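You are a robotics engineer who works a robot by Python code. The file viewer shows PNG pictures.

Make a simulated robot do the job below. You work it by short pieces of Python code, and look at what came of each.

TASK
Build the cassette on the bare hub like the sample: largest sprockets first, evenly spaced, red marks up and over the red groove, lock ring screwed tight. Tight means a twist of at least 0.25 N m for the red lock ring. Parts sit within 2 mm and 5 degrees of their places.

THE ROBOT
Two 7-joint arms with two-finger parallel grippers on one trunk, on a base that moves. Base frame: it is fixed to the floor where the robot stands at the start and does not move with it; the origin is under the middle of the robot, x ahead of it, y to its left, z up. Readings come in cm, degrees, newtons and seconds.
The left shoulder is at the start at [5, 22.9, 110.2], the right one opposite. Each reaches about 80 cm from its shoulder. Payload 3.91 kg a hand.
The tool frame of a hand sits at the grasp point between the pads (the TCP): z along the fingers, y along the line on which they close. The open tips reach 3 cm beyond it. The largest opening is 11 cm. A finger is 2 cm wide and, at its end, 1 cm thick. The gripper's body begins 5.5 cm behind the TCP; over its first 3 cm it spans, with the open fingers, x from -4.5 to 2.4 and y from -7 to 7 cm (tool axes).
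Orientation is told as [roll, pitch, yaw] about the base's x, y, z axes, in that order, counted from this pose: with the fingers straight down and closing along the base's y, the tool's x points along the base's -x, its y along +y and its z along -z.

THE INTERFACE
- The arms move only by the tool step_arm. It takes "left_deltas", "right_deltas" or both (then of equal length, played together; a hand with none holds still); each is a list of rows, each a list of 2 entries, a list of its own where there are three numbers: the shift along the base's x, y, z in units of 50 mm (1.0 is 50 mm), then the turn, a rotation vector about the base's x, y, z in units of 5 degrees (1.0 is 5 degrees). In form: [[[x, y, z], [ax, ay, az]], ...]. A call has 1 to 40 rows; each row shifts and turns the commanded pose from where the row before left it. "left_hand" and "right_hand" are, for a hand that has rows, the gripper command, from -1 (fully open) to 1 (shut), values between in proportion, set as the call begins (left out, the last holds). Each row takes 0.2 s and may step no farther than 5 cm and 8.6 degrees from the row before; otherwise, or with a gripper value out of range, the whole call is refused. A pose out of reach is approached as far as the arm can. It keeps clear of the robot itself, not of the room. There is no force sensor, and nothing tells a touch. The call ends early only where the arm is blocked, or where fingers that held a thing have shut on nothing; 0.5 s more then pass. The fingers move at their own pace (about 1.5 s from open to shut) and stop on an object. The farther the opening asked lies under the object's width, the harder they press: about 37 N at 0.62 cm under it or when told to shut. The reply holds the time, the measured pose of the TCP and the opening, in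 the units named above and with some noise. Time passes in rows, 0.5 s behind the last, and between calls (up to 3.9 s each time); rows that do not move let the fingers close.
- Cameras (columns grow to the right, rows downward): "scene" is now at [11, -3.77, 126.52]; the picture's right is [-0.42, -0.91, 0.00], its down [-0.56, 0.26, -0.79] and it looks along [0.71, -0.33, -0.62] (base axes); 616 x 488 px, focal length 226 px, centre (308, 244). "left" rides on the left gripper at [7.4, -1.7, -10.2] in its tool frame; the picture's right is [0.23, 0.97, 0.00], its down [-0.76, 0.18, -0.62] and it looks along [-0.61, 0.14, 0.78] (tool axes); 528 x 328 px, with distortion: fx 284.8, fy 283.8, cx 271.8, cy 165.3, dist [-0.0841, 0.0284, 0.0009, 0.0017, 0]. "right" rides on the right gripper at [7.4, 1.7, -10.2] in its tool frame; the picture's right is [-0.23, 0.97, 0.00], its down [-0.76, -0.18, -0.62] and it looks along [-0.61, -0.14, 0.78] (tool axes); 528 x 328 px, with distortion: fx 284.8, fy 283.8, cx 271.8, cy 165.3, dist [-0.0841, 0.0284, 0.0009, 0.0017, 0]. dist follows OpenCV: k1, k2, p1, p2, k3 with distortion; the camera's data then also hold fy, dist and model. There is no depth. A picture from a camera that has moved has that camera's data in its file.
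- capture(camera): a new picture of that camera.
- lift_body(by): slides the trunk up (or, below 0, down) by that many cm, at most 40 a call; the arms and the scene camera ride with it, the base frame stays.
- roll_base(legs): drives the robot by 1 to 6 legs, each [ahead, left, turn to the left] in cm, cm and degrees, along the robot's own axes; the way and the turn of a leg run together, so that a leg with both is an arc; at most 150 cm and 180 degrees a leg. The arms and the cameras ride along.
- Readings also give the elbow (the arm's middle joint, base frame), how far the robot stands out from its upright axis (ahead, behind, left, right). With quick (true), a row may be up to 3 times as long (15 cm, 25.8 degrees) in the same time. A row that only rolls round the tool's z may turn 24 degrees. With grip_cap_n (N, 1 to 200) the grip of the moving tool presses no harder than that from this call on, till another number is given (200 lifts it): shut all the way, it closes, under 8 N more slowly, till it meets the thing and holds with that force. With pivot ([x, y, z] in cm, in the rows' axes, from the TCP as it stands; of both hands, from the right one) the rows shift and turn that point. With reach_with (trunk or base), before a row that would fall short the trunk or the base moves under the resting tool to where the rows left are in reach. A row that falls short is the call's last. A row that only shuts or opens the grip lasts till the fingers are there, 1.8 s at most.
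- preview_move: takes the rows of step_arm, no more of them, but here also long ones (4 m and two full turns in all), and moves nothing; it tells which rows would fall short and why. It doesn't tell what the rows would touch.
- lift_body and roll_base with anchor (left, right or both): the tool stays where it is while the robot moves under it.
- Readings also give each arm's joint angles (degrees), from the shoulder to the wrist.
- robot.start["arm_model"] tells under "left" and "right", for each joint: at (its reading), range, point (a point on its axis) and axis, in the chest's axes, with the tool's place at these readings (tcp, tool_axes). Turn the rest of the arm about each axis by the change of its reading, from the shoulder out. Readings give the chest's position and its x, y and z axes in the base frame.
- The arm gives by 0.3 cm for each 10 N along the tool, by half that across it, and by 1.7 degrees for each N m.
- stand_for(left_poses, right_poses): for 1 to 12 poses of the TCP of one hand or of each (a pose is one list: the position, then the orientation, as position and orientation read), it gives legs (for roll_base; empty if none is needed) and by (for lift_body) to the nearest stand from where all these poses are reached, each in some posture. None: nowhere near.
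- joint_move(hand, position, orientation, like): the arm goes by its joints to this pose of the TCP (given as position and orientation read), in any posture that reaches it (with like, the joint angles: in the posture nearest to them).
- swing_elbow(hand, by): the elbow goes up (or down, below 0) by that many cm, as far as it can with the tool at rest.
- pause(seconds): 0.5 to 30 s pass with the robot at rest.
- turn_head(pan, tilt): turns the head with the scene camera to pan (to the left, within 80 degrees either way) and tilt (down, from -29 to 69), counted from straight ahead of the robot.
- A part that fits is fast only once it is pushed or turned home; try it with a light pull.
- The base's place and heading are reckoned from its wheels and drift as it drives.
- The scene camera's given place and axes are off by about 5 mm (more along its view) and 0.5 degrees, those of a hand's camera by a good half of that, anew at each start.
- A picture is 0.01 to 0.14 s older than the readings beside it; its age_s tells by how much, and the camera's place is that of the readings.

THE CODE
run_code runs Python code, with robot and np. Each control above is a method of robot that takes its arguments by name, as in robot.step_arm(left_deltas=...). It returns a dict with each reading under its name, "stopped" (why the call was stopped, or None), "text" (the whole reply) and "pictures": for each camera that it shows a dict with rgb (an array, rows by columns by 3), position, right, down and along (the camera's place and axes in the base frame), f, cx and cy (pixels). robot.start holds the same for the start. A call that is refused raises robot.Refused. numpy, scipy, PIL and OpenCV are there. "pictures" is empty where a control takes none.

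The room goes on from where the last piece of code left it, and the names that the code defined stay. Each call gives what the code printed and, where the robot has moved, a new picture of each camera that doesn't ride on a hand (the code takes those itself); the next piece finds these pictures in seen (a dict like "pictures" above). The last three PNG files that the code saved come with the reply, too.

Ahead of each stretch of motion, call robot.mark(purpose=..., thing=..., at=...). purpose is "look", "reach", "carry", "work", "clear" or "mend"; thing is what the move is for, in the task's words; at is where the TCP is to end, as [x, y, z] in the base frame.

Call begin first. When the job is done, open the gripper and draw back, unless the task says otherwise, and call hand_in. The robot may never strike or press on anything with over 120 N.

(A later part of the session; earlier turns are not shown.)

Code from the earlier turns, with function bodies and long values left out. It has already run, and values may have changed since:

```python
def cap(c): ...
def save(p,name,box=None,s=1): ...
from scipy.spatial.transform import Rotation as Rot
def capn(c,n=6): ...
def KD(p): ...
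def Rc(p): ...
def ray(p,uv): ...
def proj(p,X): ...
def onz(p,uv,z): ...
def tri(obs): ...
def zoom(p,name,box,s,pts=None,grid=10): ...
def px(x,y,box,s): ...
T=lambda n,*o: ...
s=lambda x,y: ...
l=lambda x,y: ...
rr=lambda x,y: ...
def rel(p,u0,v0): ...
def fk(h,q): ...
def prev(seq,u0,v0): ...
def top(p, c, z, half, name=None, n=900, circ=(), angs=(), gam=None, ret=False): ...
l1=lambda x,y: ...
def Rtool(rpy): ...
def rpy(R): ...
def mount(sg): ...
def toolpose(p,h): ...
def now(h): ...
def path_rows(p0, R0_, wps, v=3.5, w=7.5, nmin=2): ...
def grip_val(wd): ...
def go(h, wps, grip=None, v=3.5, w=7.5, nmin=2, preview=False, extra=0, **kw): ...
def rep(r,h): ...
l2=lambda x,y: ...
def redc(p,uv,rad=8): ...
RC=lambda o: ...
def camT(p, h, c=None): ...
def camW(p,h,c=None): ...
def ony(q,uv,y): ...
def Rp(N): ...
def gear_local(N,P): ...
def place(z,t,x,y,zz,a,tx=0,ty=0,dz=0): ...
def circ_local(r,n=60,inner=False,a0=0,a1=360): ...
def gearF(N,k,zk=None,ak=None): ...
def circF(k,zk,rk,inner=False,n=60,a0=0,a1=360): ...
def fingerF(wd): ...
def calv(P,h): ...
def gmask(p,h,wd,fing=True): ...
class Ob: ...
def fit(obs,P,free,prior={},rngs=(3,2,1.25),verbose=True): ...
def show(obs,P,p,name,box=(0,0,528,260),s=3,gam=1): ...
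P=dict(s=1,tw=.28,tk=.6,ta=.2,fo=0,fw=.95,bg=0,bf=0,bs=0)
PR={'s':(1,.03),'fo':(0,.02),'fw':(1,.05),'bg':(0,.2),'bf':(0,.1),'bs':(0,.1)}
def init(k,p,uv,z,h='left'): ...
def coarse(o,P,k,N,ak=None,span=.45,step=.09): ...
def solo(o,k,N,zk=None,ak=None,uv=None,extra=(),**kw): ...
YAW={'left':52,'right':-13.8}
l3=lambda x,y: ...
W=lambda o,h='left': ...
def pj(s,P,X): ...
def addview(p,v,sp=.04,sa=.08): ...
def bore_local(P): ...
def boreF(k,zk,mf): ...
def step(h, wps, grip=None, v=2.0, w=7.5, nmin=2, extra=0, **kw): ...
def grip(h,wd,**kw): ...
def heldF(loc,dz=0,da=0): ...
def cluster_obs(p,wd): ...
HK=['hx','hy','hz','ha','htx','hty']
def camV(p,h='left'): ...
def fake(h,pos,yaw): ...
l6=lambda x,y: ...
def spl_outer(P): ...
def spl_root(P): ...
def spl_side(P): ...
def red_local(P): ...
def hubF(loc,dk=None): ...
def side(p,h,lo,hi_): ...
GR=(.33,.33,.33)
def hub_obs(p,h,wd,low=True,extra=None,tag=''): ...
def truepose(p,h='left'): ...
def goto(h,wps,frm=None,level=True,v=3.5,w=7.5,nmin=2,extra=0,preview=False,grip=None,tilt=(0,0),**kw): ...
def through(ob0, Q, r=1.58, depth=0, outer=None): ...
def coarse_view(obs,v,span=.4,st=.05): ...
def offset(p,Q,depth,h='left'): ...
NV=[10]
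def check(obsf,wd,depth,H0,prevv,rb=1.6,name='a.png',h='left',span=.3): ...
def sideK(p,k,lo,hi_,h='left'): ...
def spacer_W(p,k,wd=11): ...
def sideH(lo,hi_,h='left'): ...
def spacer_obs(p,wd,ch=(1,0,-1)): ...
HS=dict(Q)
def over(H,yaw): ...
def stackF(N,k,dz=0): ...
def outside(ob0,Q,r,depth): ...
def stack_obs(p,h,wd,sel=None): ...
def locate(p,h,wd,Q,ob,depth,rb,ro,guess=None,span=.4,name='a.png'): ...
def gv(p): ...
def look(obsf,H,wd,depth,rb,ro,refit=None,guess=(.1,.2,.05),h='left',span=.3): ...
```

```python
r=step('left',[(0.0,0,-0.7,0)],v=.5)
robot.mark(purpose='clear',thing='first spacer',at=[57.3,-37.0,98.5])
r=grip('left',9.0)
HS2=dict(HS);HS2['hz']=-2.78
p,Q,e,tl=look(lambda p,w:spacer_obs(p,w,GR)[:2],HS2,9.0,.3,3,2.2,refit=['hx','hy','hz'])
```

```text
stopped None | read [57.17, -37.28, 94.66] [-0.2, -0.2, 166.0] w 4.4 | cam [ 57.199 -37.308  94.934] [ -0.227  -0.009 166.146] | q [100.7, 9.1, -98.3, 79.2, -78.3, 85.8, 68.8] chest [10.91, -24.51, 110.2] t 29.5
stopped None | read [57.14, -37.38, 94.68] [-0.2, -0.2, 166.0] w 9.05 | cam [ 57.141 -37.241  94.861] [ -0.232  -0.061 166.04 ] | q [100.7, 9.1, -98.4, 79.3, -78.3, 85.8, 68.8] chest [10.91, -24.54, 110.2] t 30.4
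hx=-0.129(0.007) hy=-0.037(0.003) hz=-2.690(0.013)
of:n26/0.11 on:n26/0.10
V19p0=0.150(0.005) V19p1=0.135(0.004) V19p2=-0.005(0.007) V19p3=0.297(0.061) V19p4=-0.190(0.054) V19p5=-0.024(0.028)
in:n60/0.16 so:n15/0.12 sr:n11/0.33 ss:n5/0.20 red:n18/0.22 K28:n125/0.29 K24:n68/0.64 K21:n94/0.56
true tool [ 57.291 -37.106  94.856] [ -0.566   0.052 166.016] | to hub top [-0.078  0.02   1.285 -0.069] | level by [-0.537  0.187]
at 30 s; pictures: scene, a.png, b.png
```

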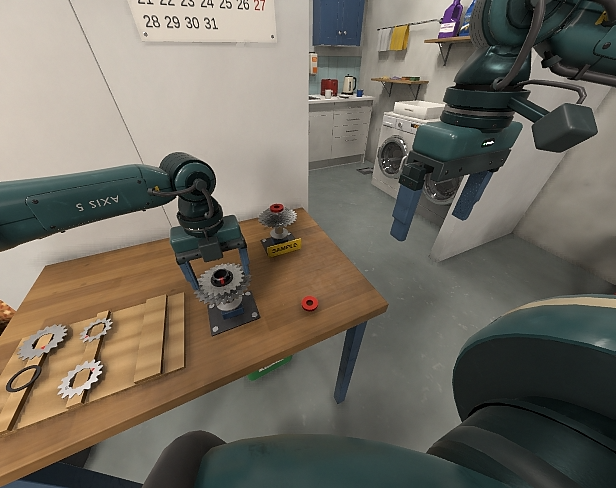

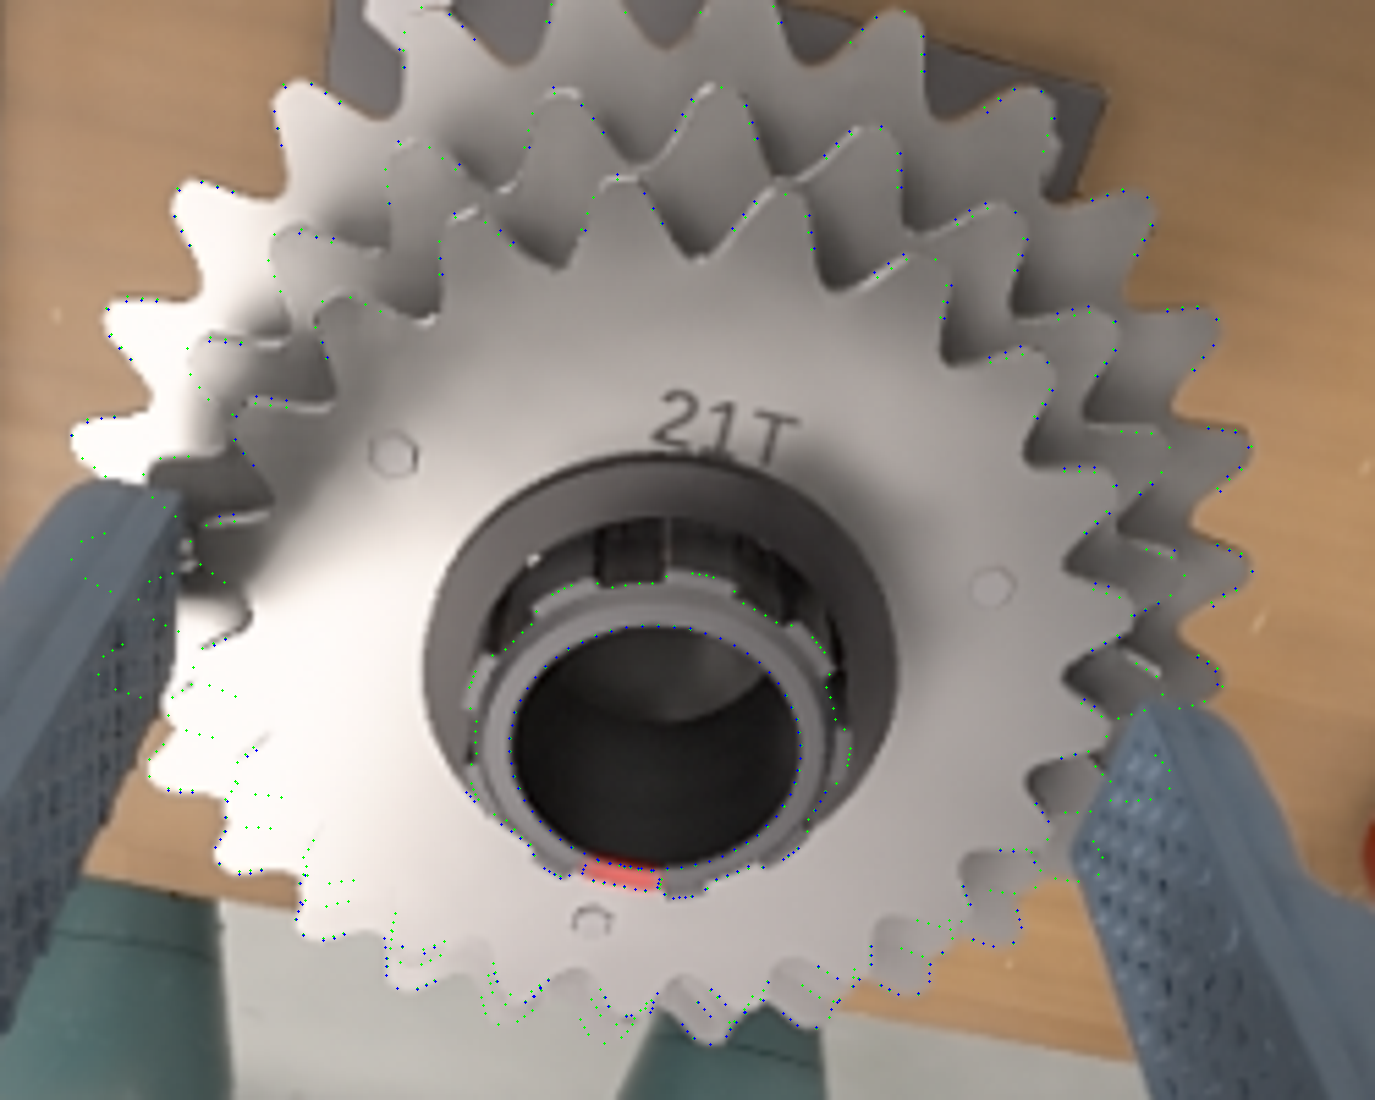

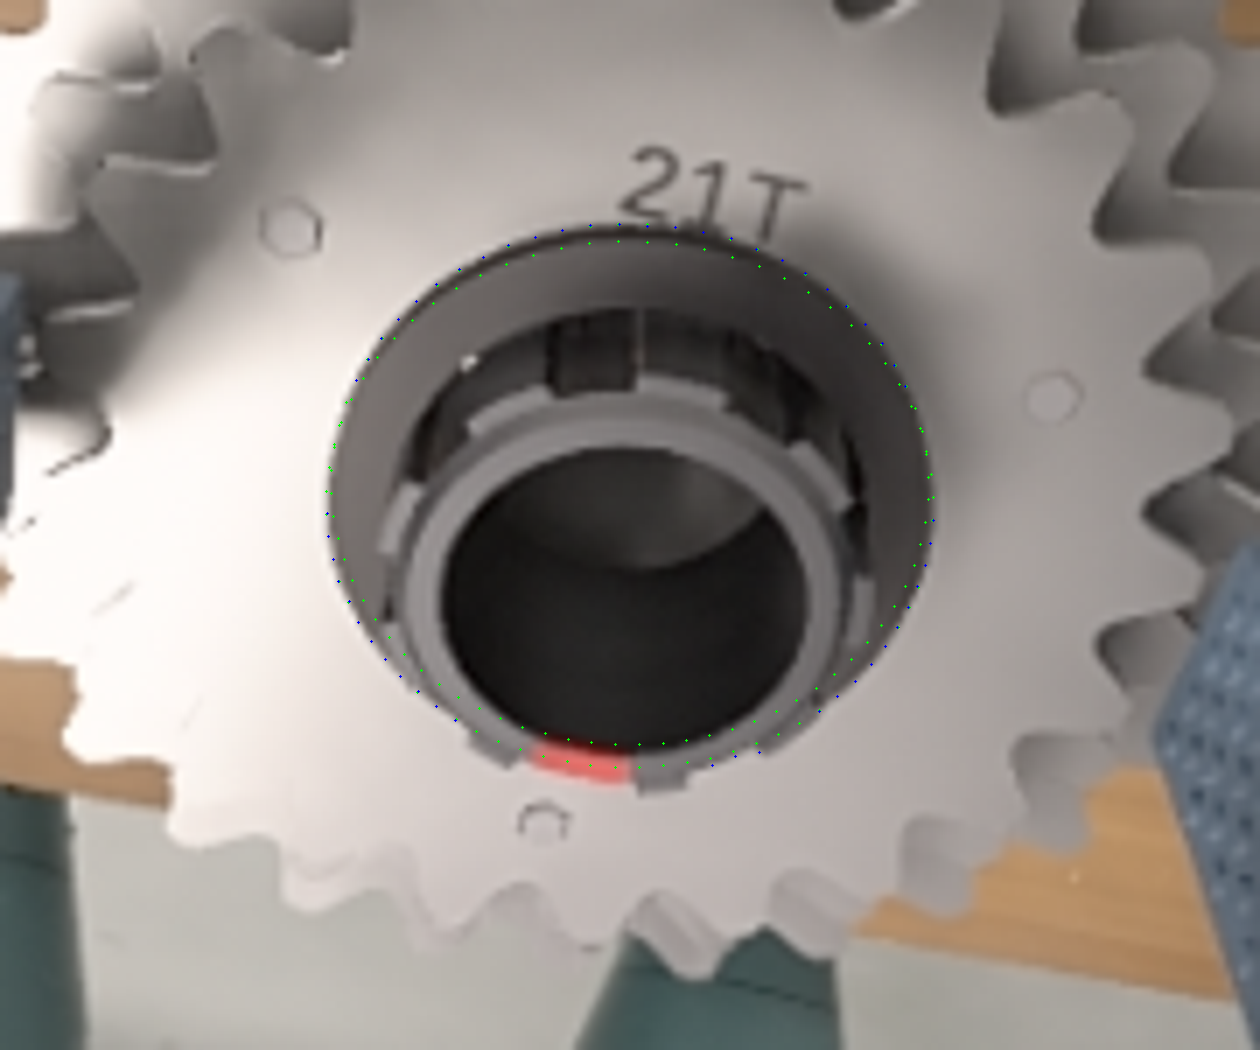

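```python
robot.mark(purpose='reach',thing='18T sprocket',at=[73.86,-3.4,84.65])
t,_=truepose(p)
r=goto('left',[(t[0],t[1],97.5,166),(60,-31,98.5,169),(71.5,-8,92,181),(73.86,-3.45,87.0,183.9)],frm=(t,toolpose(p,'left')[1]),level=False,v=4.5)
def gear_obs(N,ch=(-.6,0,1),bch=None,minc=5):
    return lambda p,wd:[Ob(p,'left',heldF(lambda Q:gear_local(N,Q),0,180/N),'H',ch=ch,wd=wd,minc=minc,name='g%d'%N),Ob(p,'left',heldF(bore_local),'H',ch=bch or ch,wd=wd,minc=minc,name='bore')]
def findH(p,N,wd,hz,ha=0):
    Q=dict(P);Q.update(hx=0,hy=0,hz=hz,ha=ha,htx=0,hty=0);ob=gear_obs(N,(-.8,0,1))(p,wd)
    coarse(ob[0],Q,'h',N*4,'ha');fit(ob,Q,['hx','hy','hz','ha']);show(ob,Q,p,'a.png',(150,10,400,210),5.5);return Q,ob
p=capn('left');Q,ob=findH(p,18,9.05,-4.95)
```

```text
stopped None | read [73.8, -3.71, 86.84] [-0.2, -0.1, -176.2] w 9.05 | cam [73.654 -3.798 86.971] [  -0.166   -0.197 -176.208] | q [92.4, 46.3, -102.9, 68.1, -84.2, 80.5, 38.7] chest [10.92, -24.53, 110.23] t 33.4
hx=-0.128(0.005) hy=-0.405(0.002) hz=-4.943(0.010) ha=0.350(0.031)
g18:n126/0.16 bore:n42/0.31
at 33 s; pictures: scene, a.png
```

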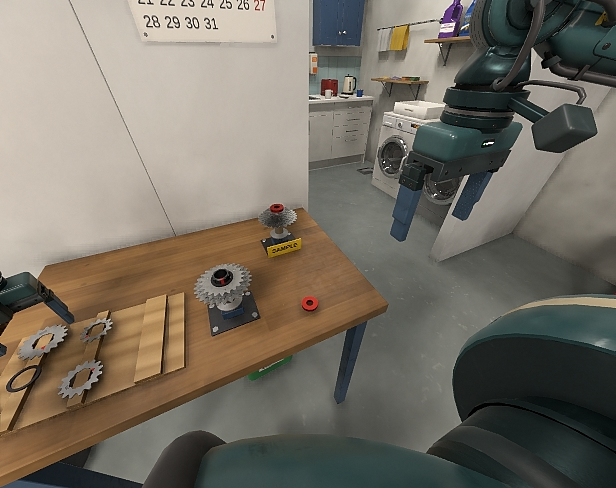

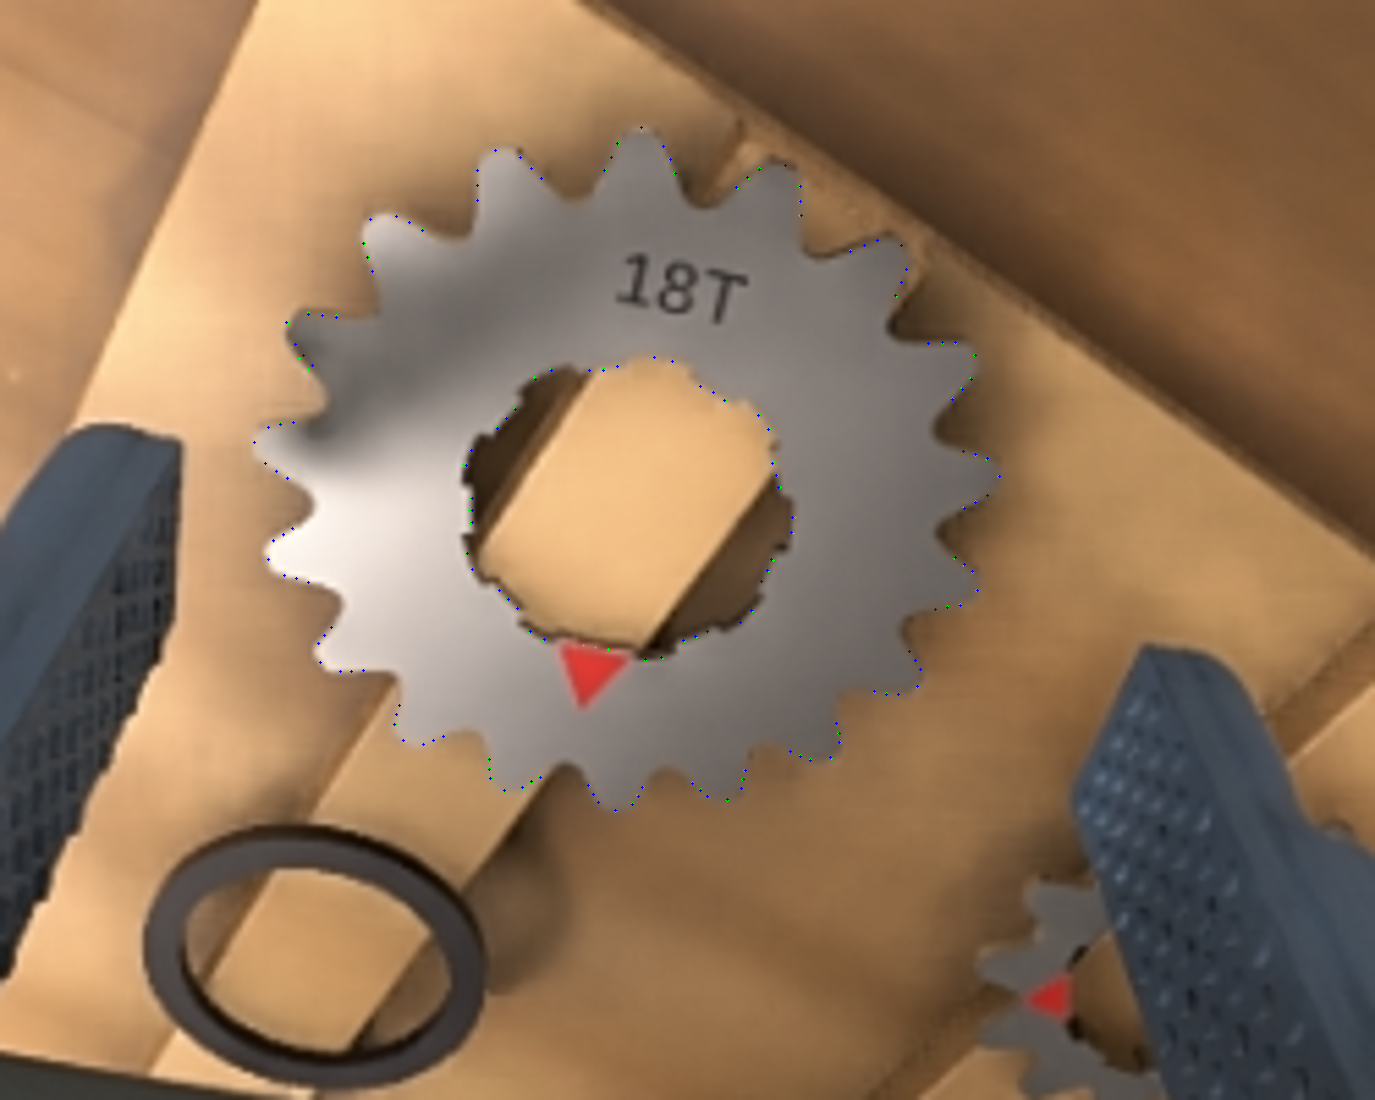

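```python
def toW(Q,h='left'): return Rot.from_euler('z',YAW[h],degrees=True).apply([Q['hx'],Q['hy'],0])
d=toW(Q)
r=step('left',[(d[0]*.9,d[1]*.9,-1.5,.3),(d[0],d[1],Q['hz']+2.62,.35)],v=1.0)
p=capn('left');Q,ob=findH(p,18,9.05,-2.62)
```

```text
stopped None | read [73.71, -3.32, 84.54] [-0.2, -0.3, -175.6] w 9.05 | cam [73.856 -3.296 84.7  ] [  -0.204   -0.125 -175.697] | q [91.1, 46.0, -105.4, 67.1, -83.5, 77.2, 38.4] chest [10.91, -24.53, 110.23] t 34.6
hx=-0.069(0.005) hy=0.065(0.002) hz=-2.663(0.008) ha=-0.166(0.030)
g18:n126/0.16 bore:n42/0.28
at 35 s; pictures: scene, a.png
```

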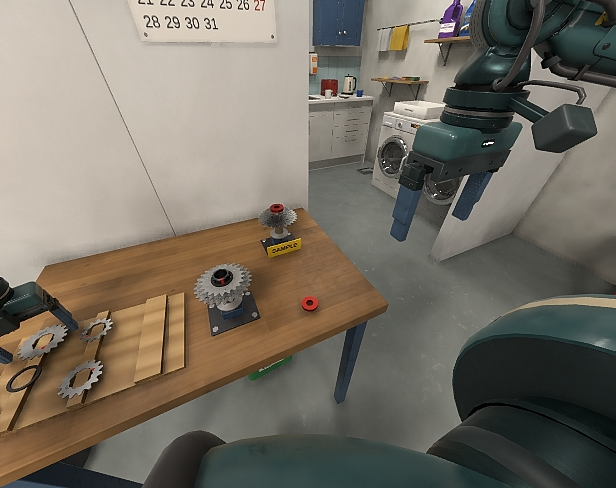

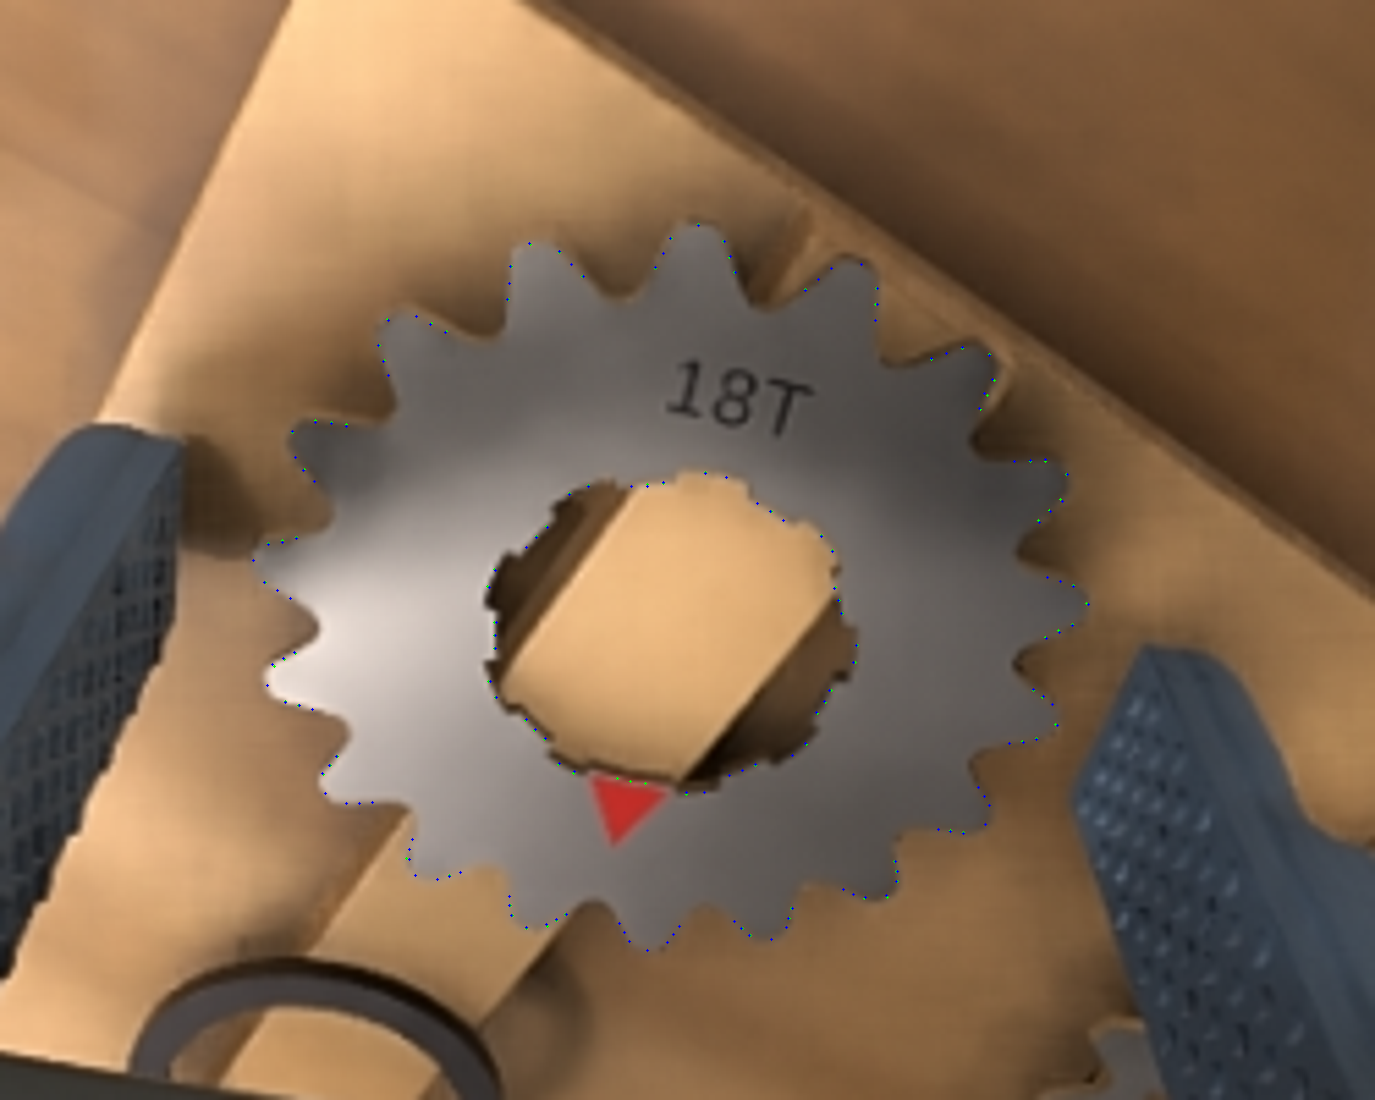

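```python
r=grip('left',0,grip_cap_n=35)
p=capn('left');wd=r['left_grip_width'];Q,ob=findH(p,18,wd,-2.66);HA=dict(Q);fit(ob,Q,HK)
```

```text
stopped None | read [73.71, -3.33, 84.54] [-0.2, -0.3, -175.6] w 7.59 | cam [73.86  -3.297 84.687] [  -0.197   -0.103 -175.695] | q [91.1, 46.0, -105.3, 67.1, -83.6, 77.2, 38.4] chest [10.91, -24.53, 110.23] t 35.6
hx=-0.070(0.005) hy=0.003(0.002) hz=-2.653(0.009) ha=-0.177(0.033)
g18:n110/0.18 bore:n42/0.28
hx=-0.078(0.006) hy=0.002(0.002) hz=-2.638(0.011) ha=-0.174(0.040) htx=-0.028(0.114) hty=0.210(0.110)
g18:n110/0.18 bore:n42/0.30
at 36 s; pictures: scene, a.png
```

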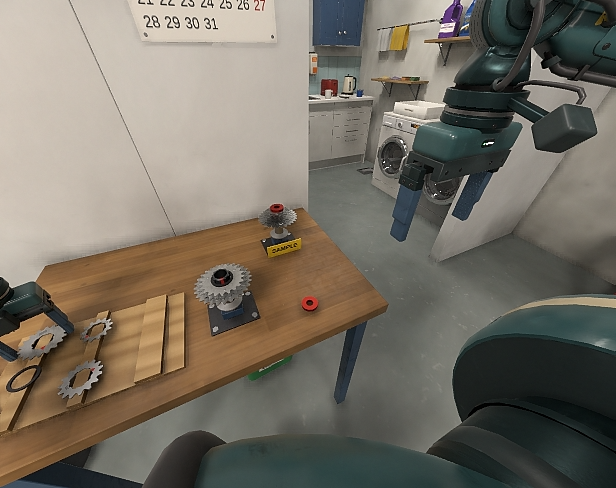

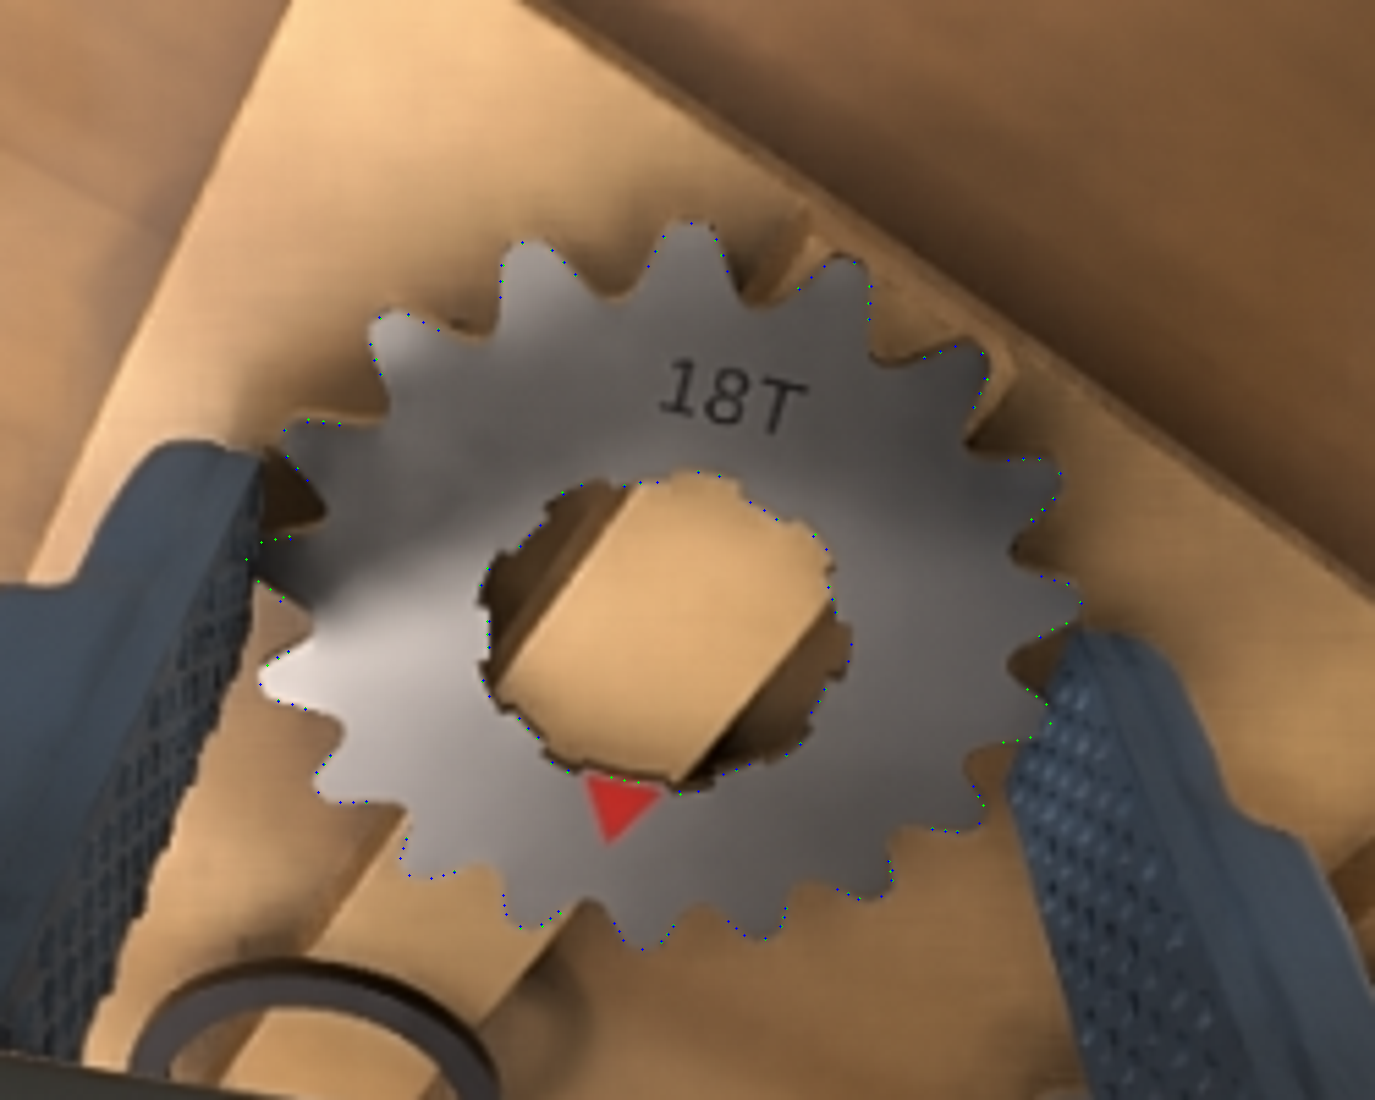

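```python
OFF=np.array([.14,.18,.02])
def to_hub(H,depth,thing,zend,gap=.65,off=OFF,v=4):
    yaw=P['Ha']-H['ha'];yaw+=360*round((150-yaw)/360);x,y=over(H,yaw)-off[:2];z=P['Hz']+gap+depth-H['hz']-off[2]
    t,R=now('left');y0=YAW['left'];g=np.array([x,y]);m=lambda f:tuple(t[:2]+f*(g-t[:2]))
    robot.mark(purpose='carry',thing=thing,at=[float(x),float(y),zend])
    return goto('left',[(t[0],t[1],t[2]+2.2,y0),m(.17)+(95,y0+.35*(yaw-y0)),m(.84)+(98.3,y0+.9*(yaw-y0)),(x,y,z,yaw)],level=False,v=v)
YAW['left']=184.3
r=to_hub(HA,.2,'18T sprocket',94.9)
p,Q,e,tl=look(gear_obs(18),HA,wd,.2,1.6,3.9,guess=OFF)
```

```text
stopped None | read [57.0, -37.09, 96.55] [0.0, 0.0, 166.2] w 7.59 | cam [ 57.108 -36.97   96.655] [  0.001   0.041 166.224] | q [102.2, 9.6, -97.1, 79.6, -77.2, 87.4, 69.0] chest [10.91, -24.53, 110.18] t 38.8
V20p0=0.132(0.010) V20p1=0.071(0.007) V20p2=0.023(0.010) V20p3=0.212(0.090) V20p4=-0.043(0.093) V20p5=0.083(0.043)
in:n39/0.17 so:n12/0.15 sr:n6/0.73 ss:n5/0.04 red:n18/0.35 K28:n75/0.31 K24:n56/0.55 K21:n43/0.76
true tool [ 57.24  -36.899  96.678] [ -0.215   0.032 166.306] | to hub top [ 0.045 -0.144 -0.674 -0.182] | level by [-0.201  0.082]
at 39 s; pictures: scene, a.png, b.png
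```

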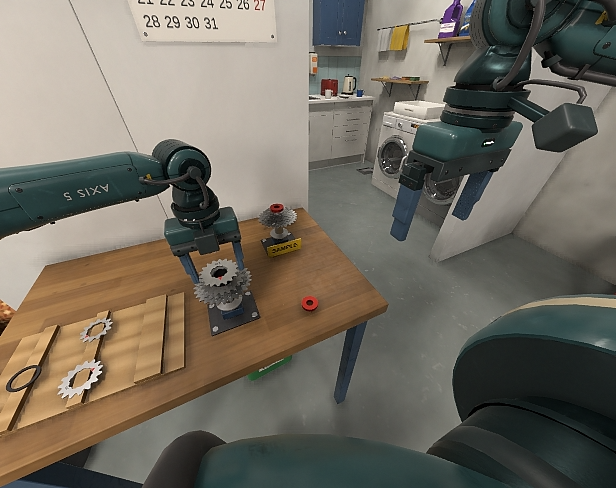

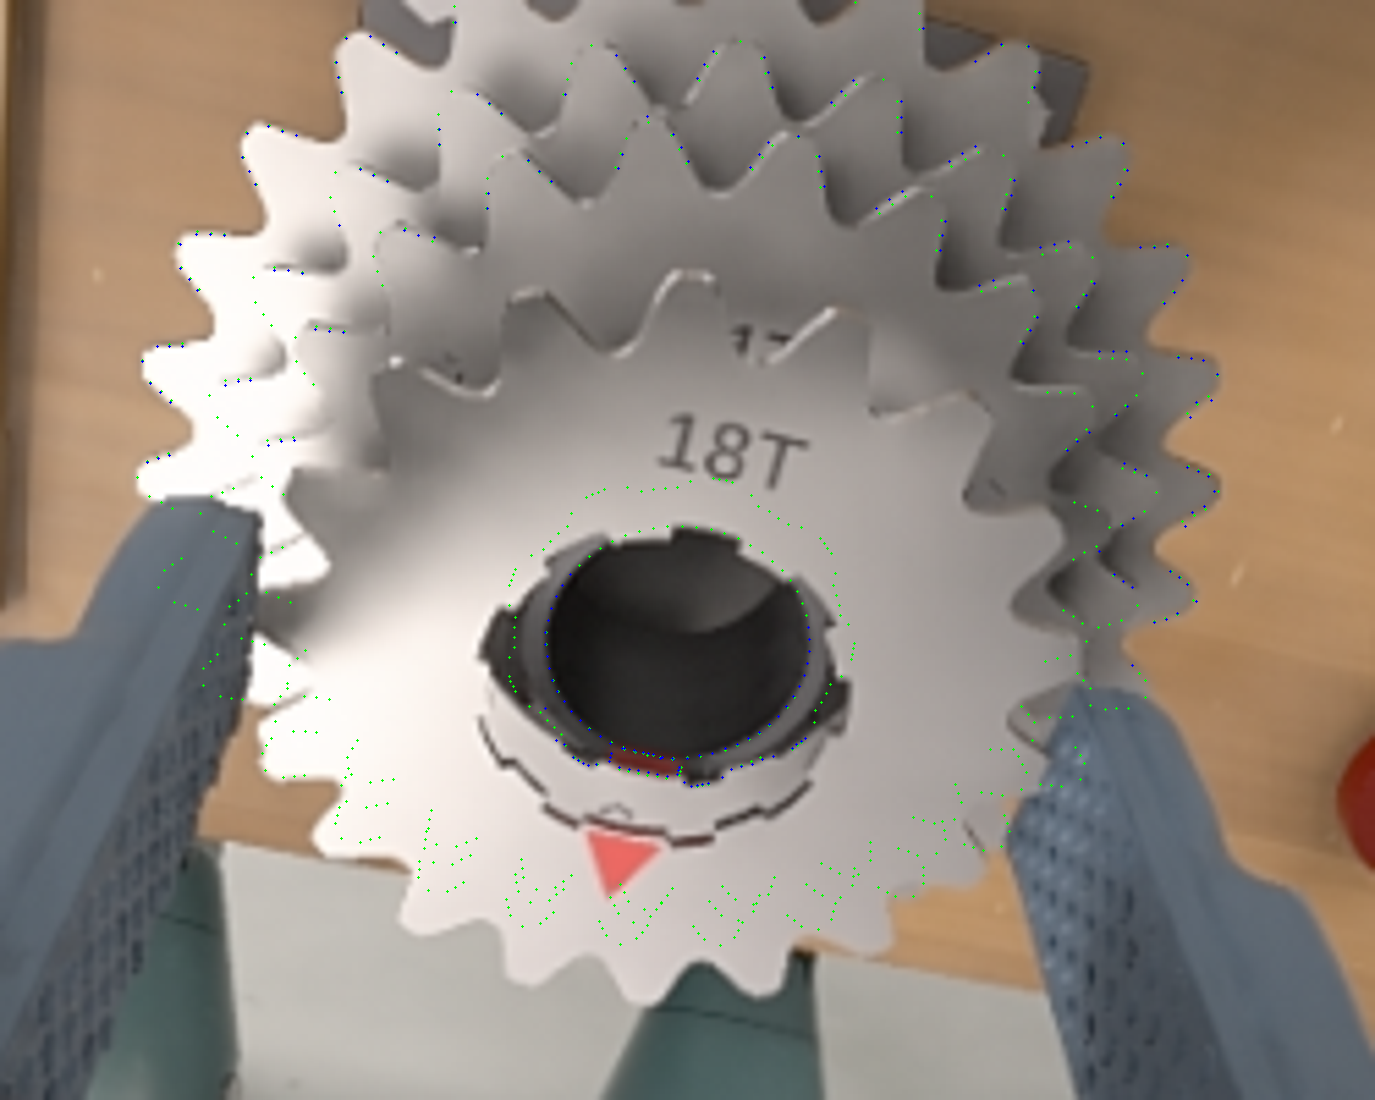

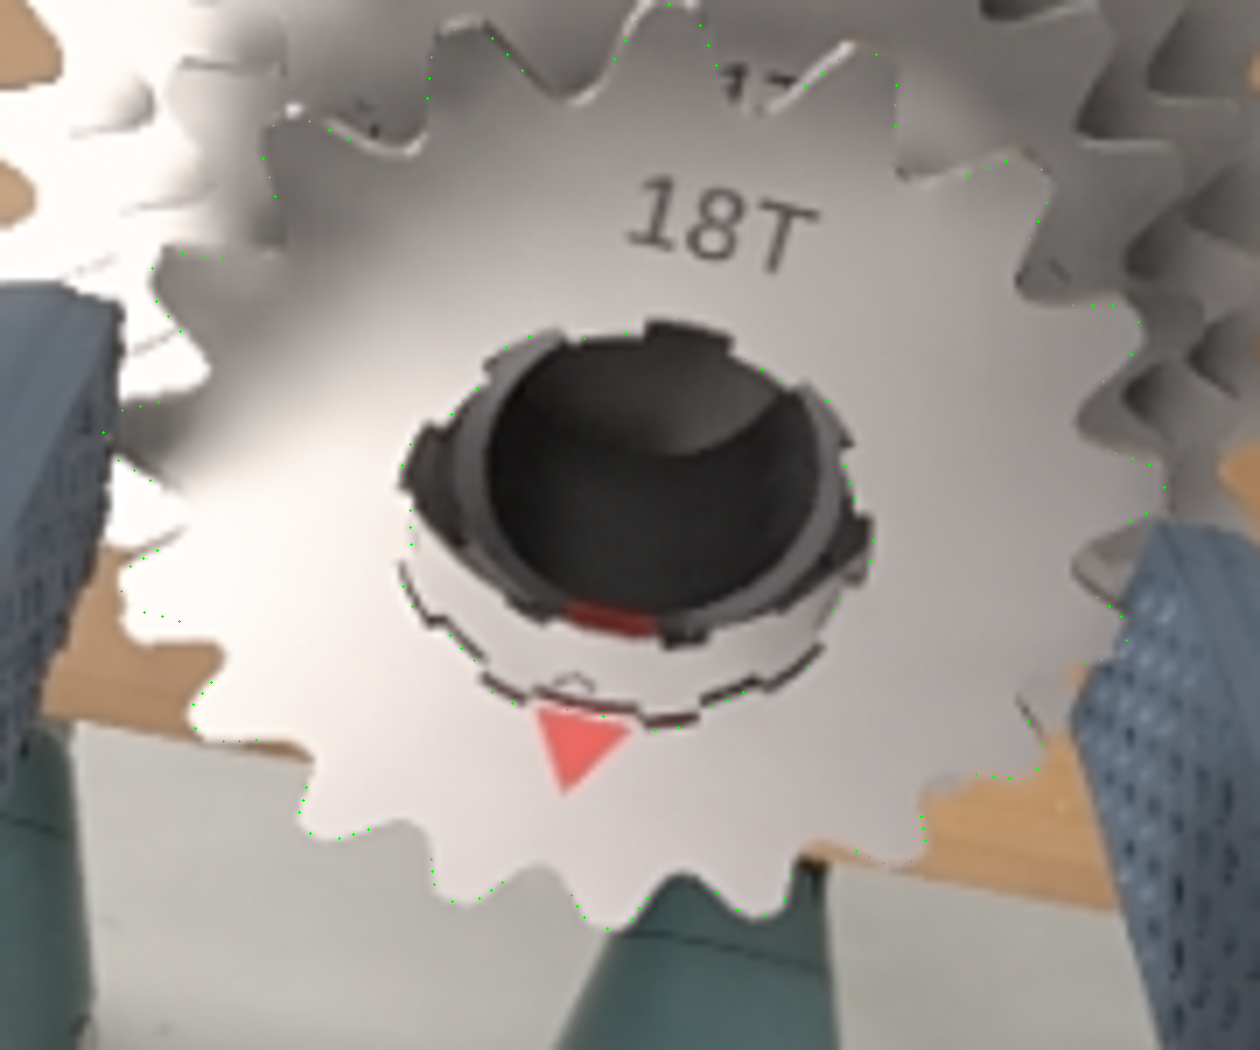

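```python
PR.update(Kx=(P['Hx'],.025),Ky=(P['Hy'],.025),Ka=(P['Ha'],.5))
KK=['Kx','Ky','Ka']
def locate(p,h,wd,Q,ob,depth,rb,ro,guess=None,span=.4,name='a.png'):
    NV[0]+=1;v='V%d'%NV[0];ks=addview(p,v,.25,.1)
    if guess is not None:
        for i in range(3):P[ks[i]]=guess[i]
    Hh=hub_obs(p,h,wd,low=False,extra=through(ob[0],Q,rb,depth) if ob else None) if rb else []
    Hh+=stack_obs(p,h,wd,outside(ob[0],Q,ro,depth) if ob else None)
    coarse_view(Hh,v,span);fit(Hh,P,ks+KK,PR,rngs=(2.5,1.5,1.25))
    if name: show(Hh,P,p,name,(150,0,400,200),5.5,.7)
    return Hh,ks
p,Q,e,tl=look(gear_obs(18),HA,wd,.2,1.6,3.9,guess=OFF)
if abs(e[0])<.3 and abs(e[1])<.3:
    r=step('left',[(e[0]*.9,e[1]*.9,e[2]*.5,e[3]),(e[0],e[1],e[2]+.05,e[3])],v=.4)
    p,Q,e,tl=look(gear_obs(18),HA,wd,.2,1.6,3.9,guess=OFF)
```

```text
V21p0=0.100(0.012) V21p1=0.079(0.006) V21p2=-0.015(0.012) V21p3=0.010(0.081) V21p4=-0.047(0.091) V21p5=0.043(0.090) Kx=57.368(0.006) Ky=-37.076(0.005) Ka=165.953(0.098)
in:n39/0.13 so:n12/0.10 sr:n6/0.94 ss:n5/0.08 red:n18/0.20 K28:n74/0.24 K24:n53/0.29 K21:n39/0.27
true tool [ 57.208 -36.891  96.64 ] [ -0.02    0.084 166.267] | to hub top [ 0.076 -0.142 -0.636 -0.142] | level by [0.    0.087]
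stopped None | read [57.31, -37.25, 95.91] [0.0, 0.0, 166.2] w 7.59 | cam [ 57.082 -37.36   95.937] [  0.023   0.183 166.151] | q [101.6, 9.2, -97.5, 79.1, -77.7, 86.8, 68.8] chest [10.91, -24.53, 110.18] t 39.7
V22p0=0.234(0.008) V22p1=0.255(0.005) V22p2=0.098(0.011) V22p3=-0.011(0.080) V22p4=-0.010(0.080) V22p5=0.018(0.095) Kx=57.381(0.005) Ky=-37.077(0.005) Ka=165.904(0.104)
in:n60/0.12 so:n0/0.00 sr:n4/0.15 ss:n0/0.00 red:n11/0.18 K28:n80/0.25 K24:n47/0.41 K21:n43/0.43
true tool [ 57.315 -37.105  96.035] [  0.032   0.195 166.168] | to hub top [-0.035  0.076 -0.031 -0.044] | level by [0.077 0.182]
at 40 s; pictures: scene, a.png, b.png
```

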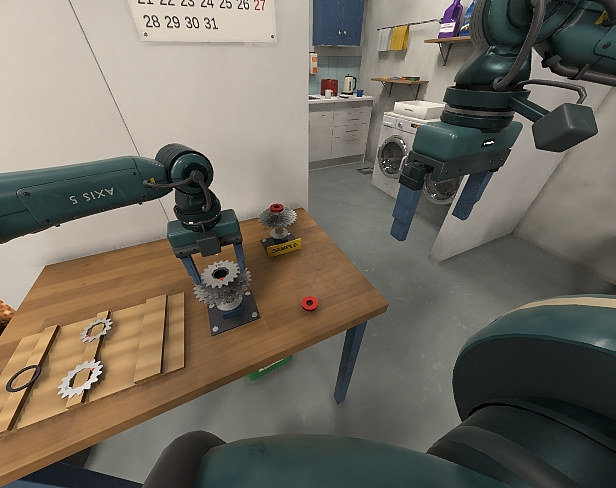

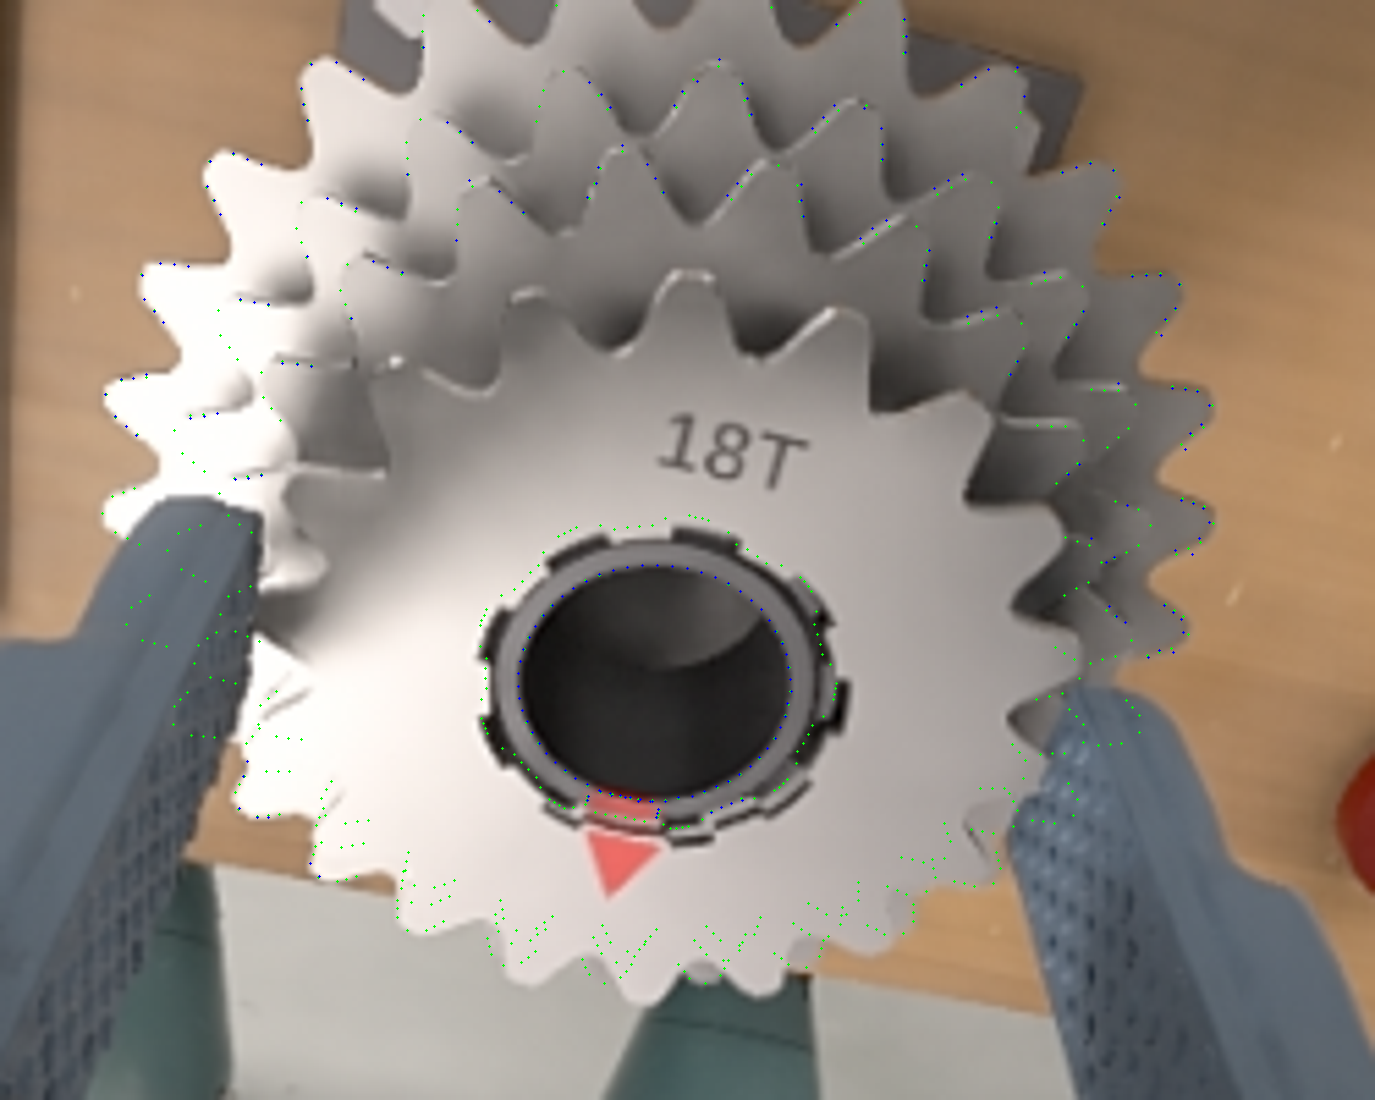

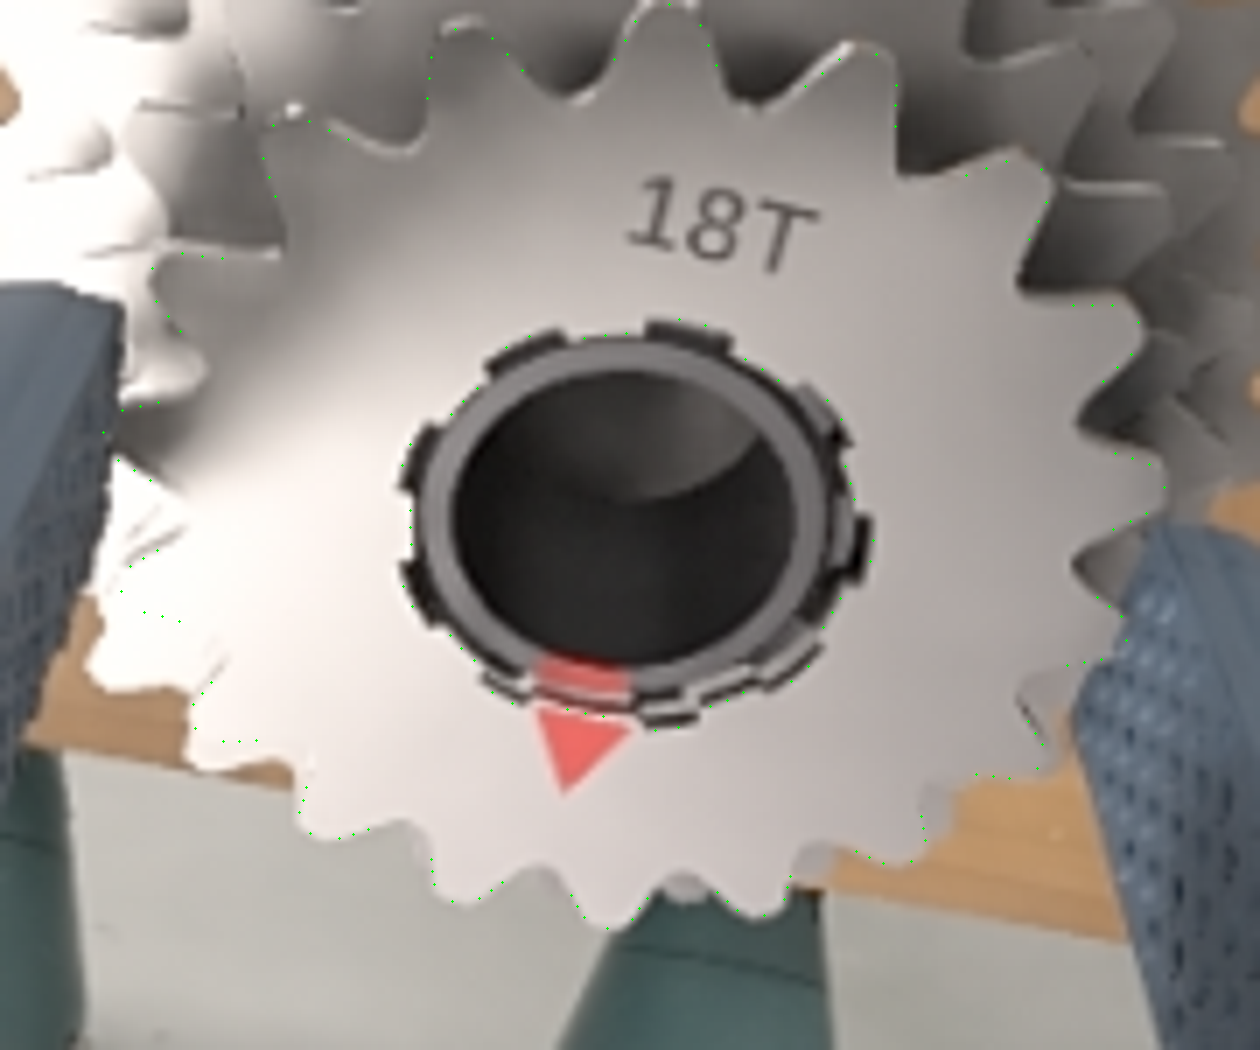

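```python
r=step('left',[(-0.025,0.06,-0.1,0),(-0.025,0.06,-0.55,0)],v=.22)
p,Q,e,tl=look(gear_obs(18),HA,wd,.2,1.6,3.9,guess=OFF)
```

```text
stopped None | read [57.12, -37.19, 95.31] [0.0, 0.0, 166.2] w 7.59 | cam [ 57.173 -37.066  95.424] [ -0.061   0.112 166.177] | q [101.1, 9.5, -97.8, 79.5, -78.1, 86.3, 68.9] chest [10.9, -24.54, 110.18] t 40.8
V23p0=0.143(0.007) V23p1=0.061(0.004) V23p2=0.057(0.010) V23p3=-0.018(0.075) V23p4=0.030(0.072) V23p5=-0.000(0.098) Kx=57.383(0.005) Ky=-37.072(0.005) Ka=165.950(0.105)
in:n39/0.11 so:n0/0.00 sr:n0/0.00 ss:n0/0.00 red:n0/0.00 K28:n99/0.26 K24:n57/0.34 K21:n35/0.36
true tool [ 57.316 -37.005  95.48 ] [ -0.037   0.087 166.177] | to hub top [-0.031 -0.029  0.524 -0.052] | level by [-0.015  0.094]
at 41 s; pictures: scene, a.png, b.png
```

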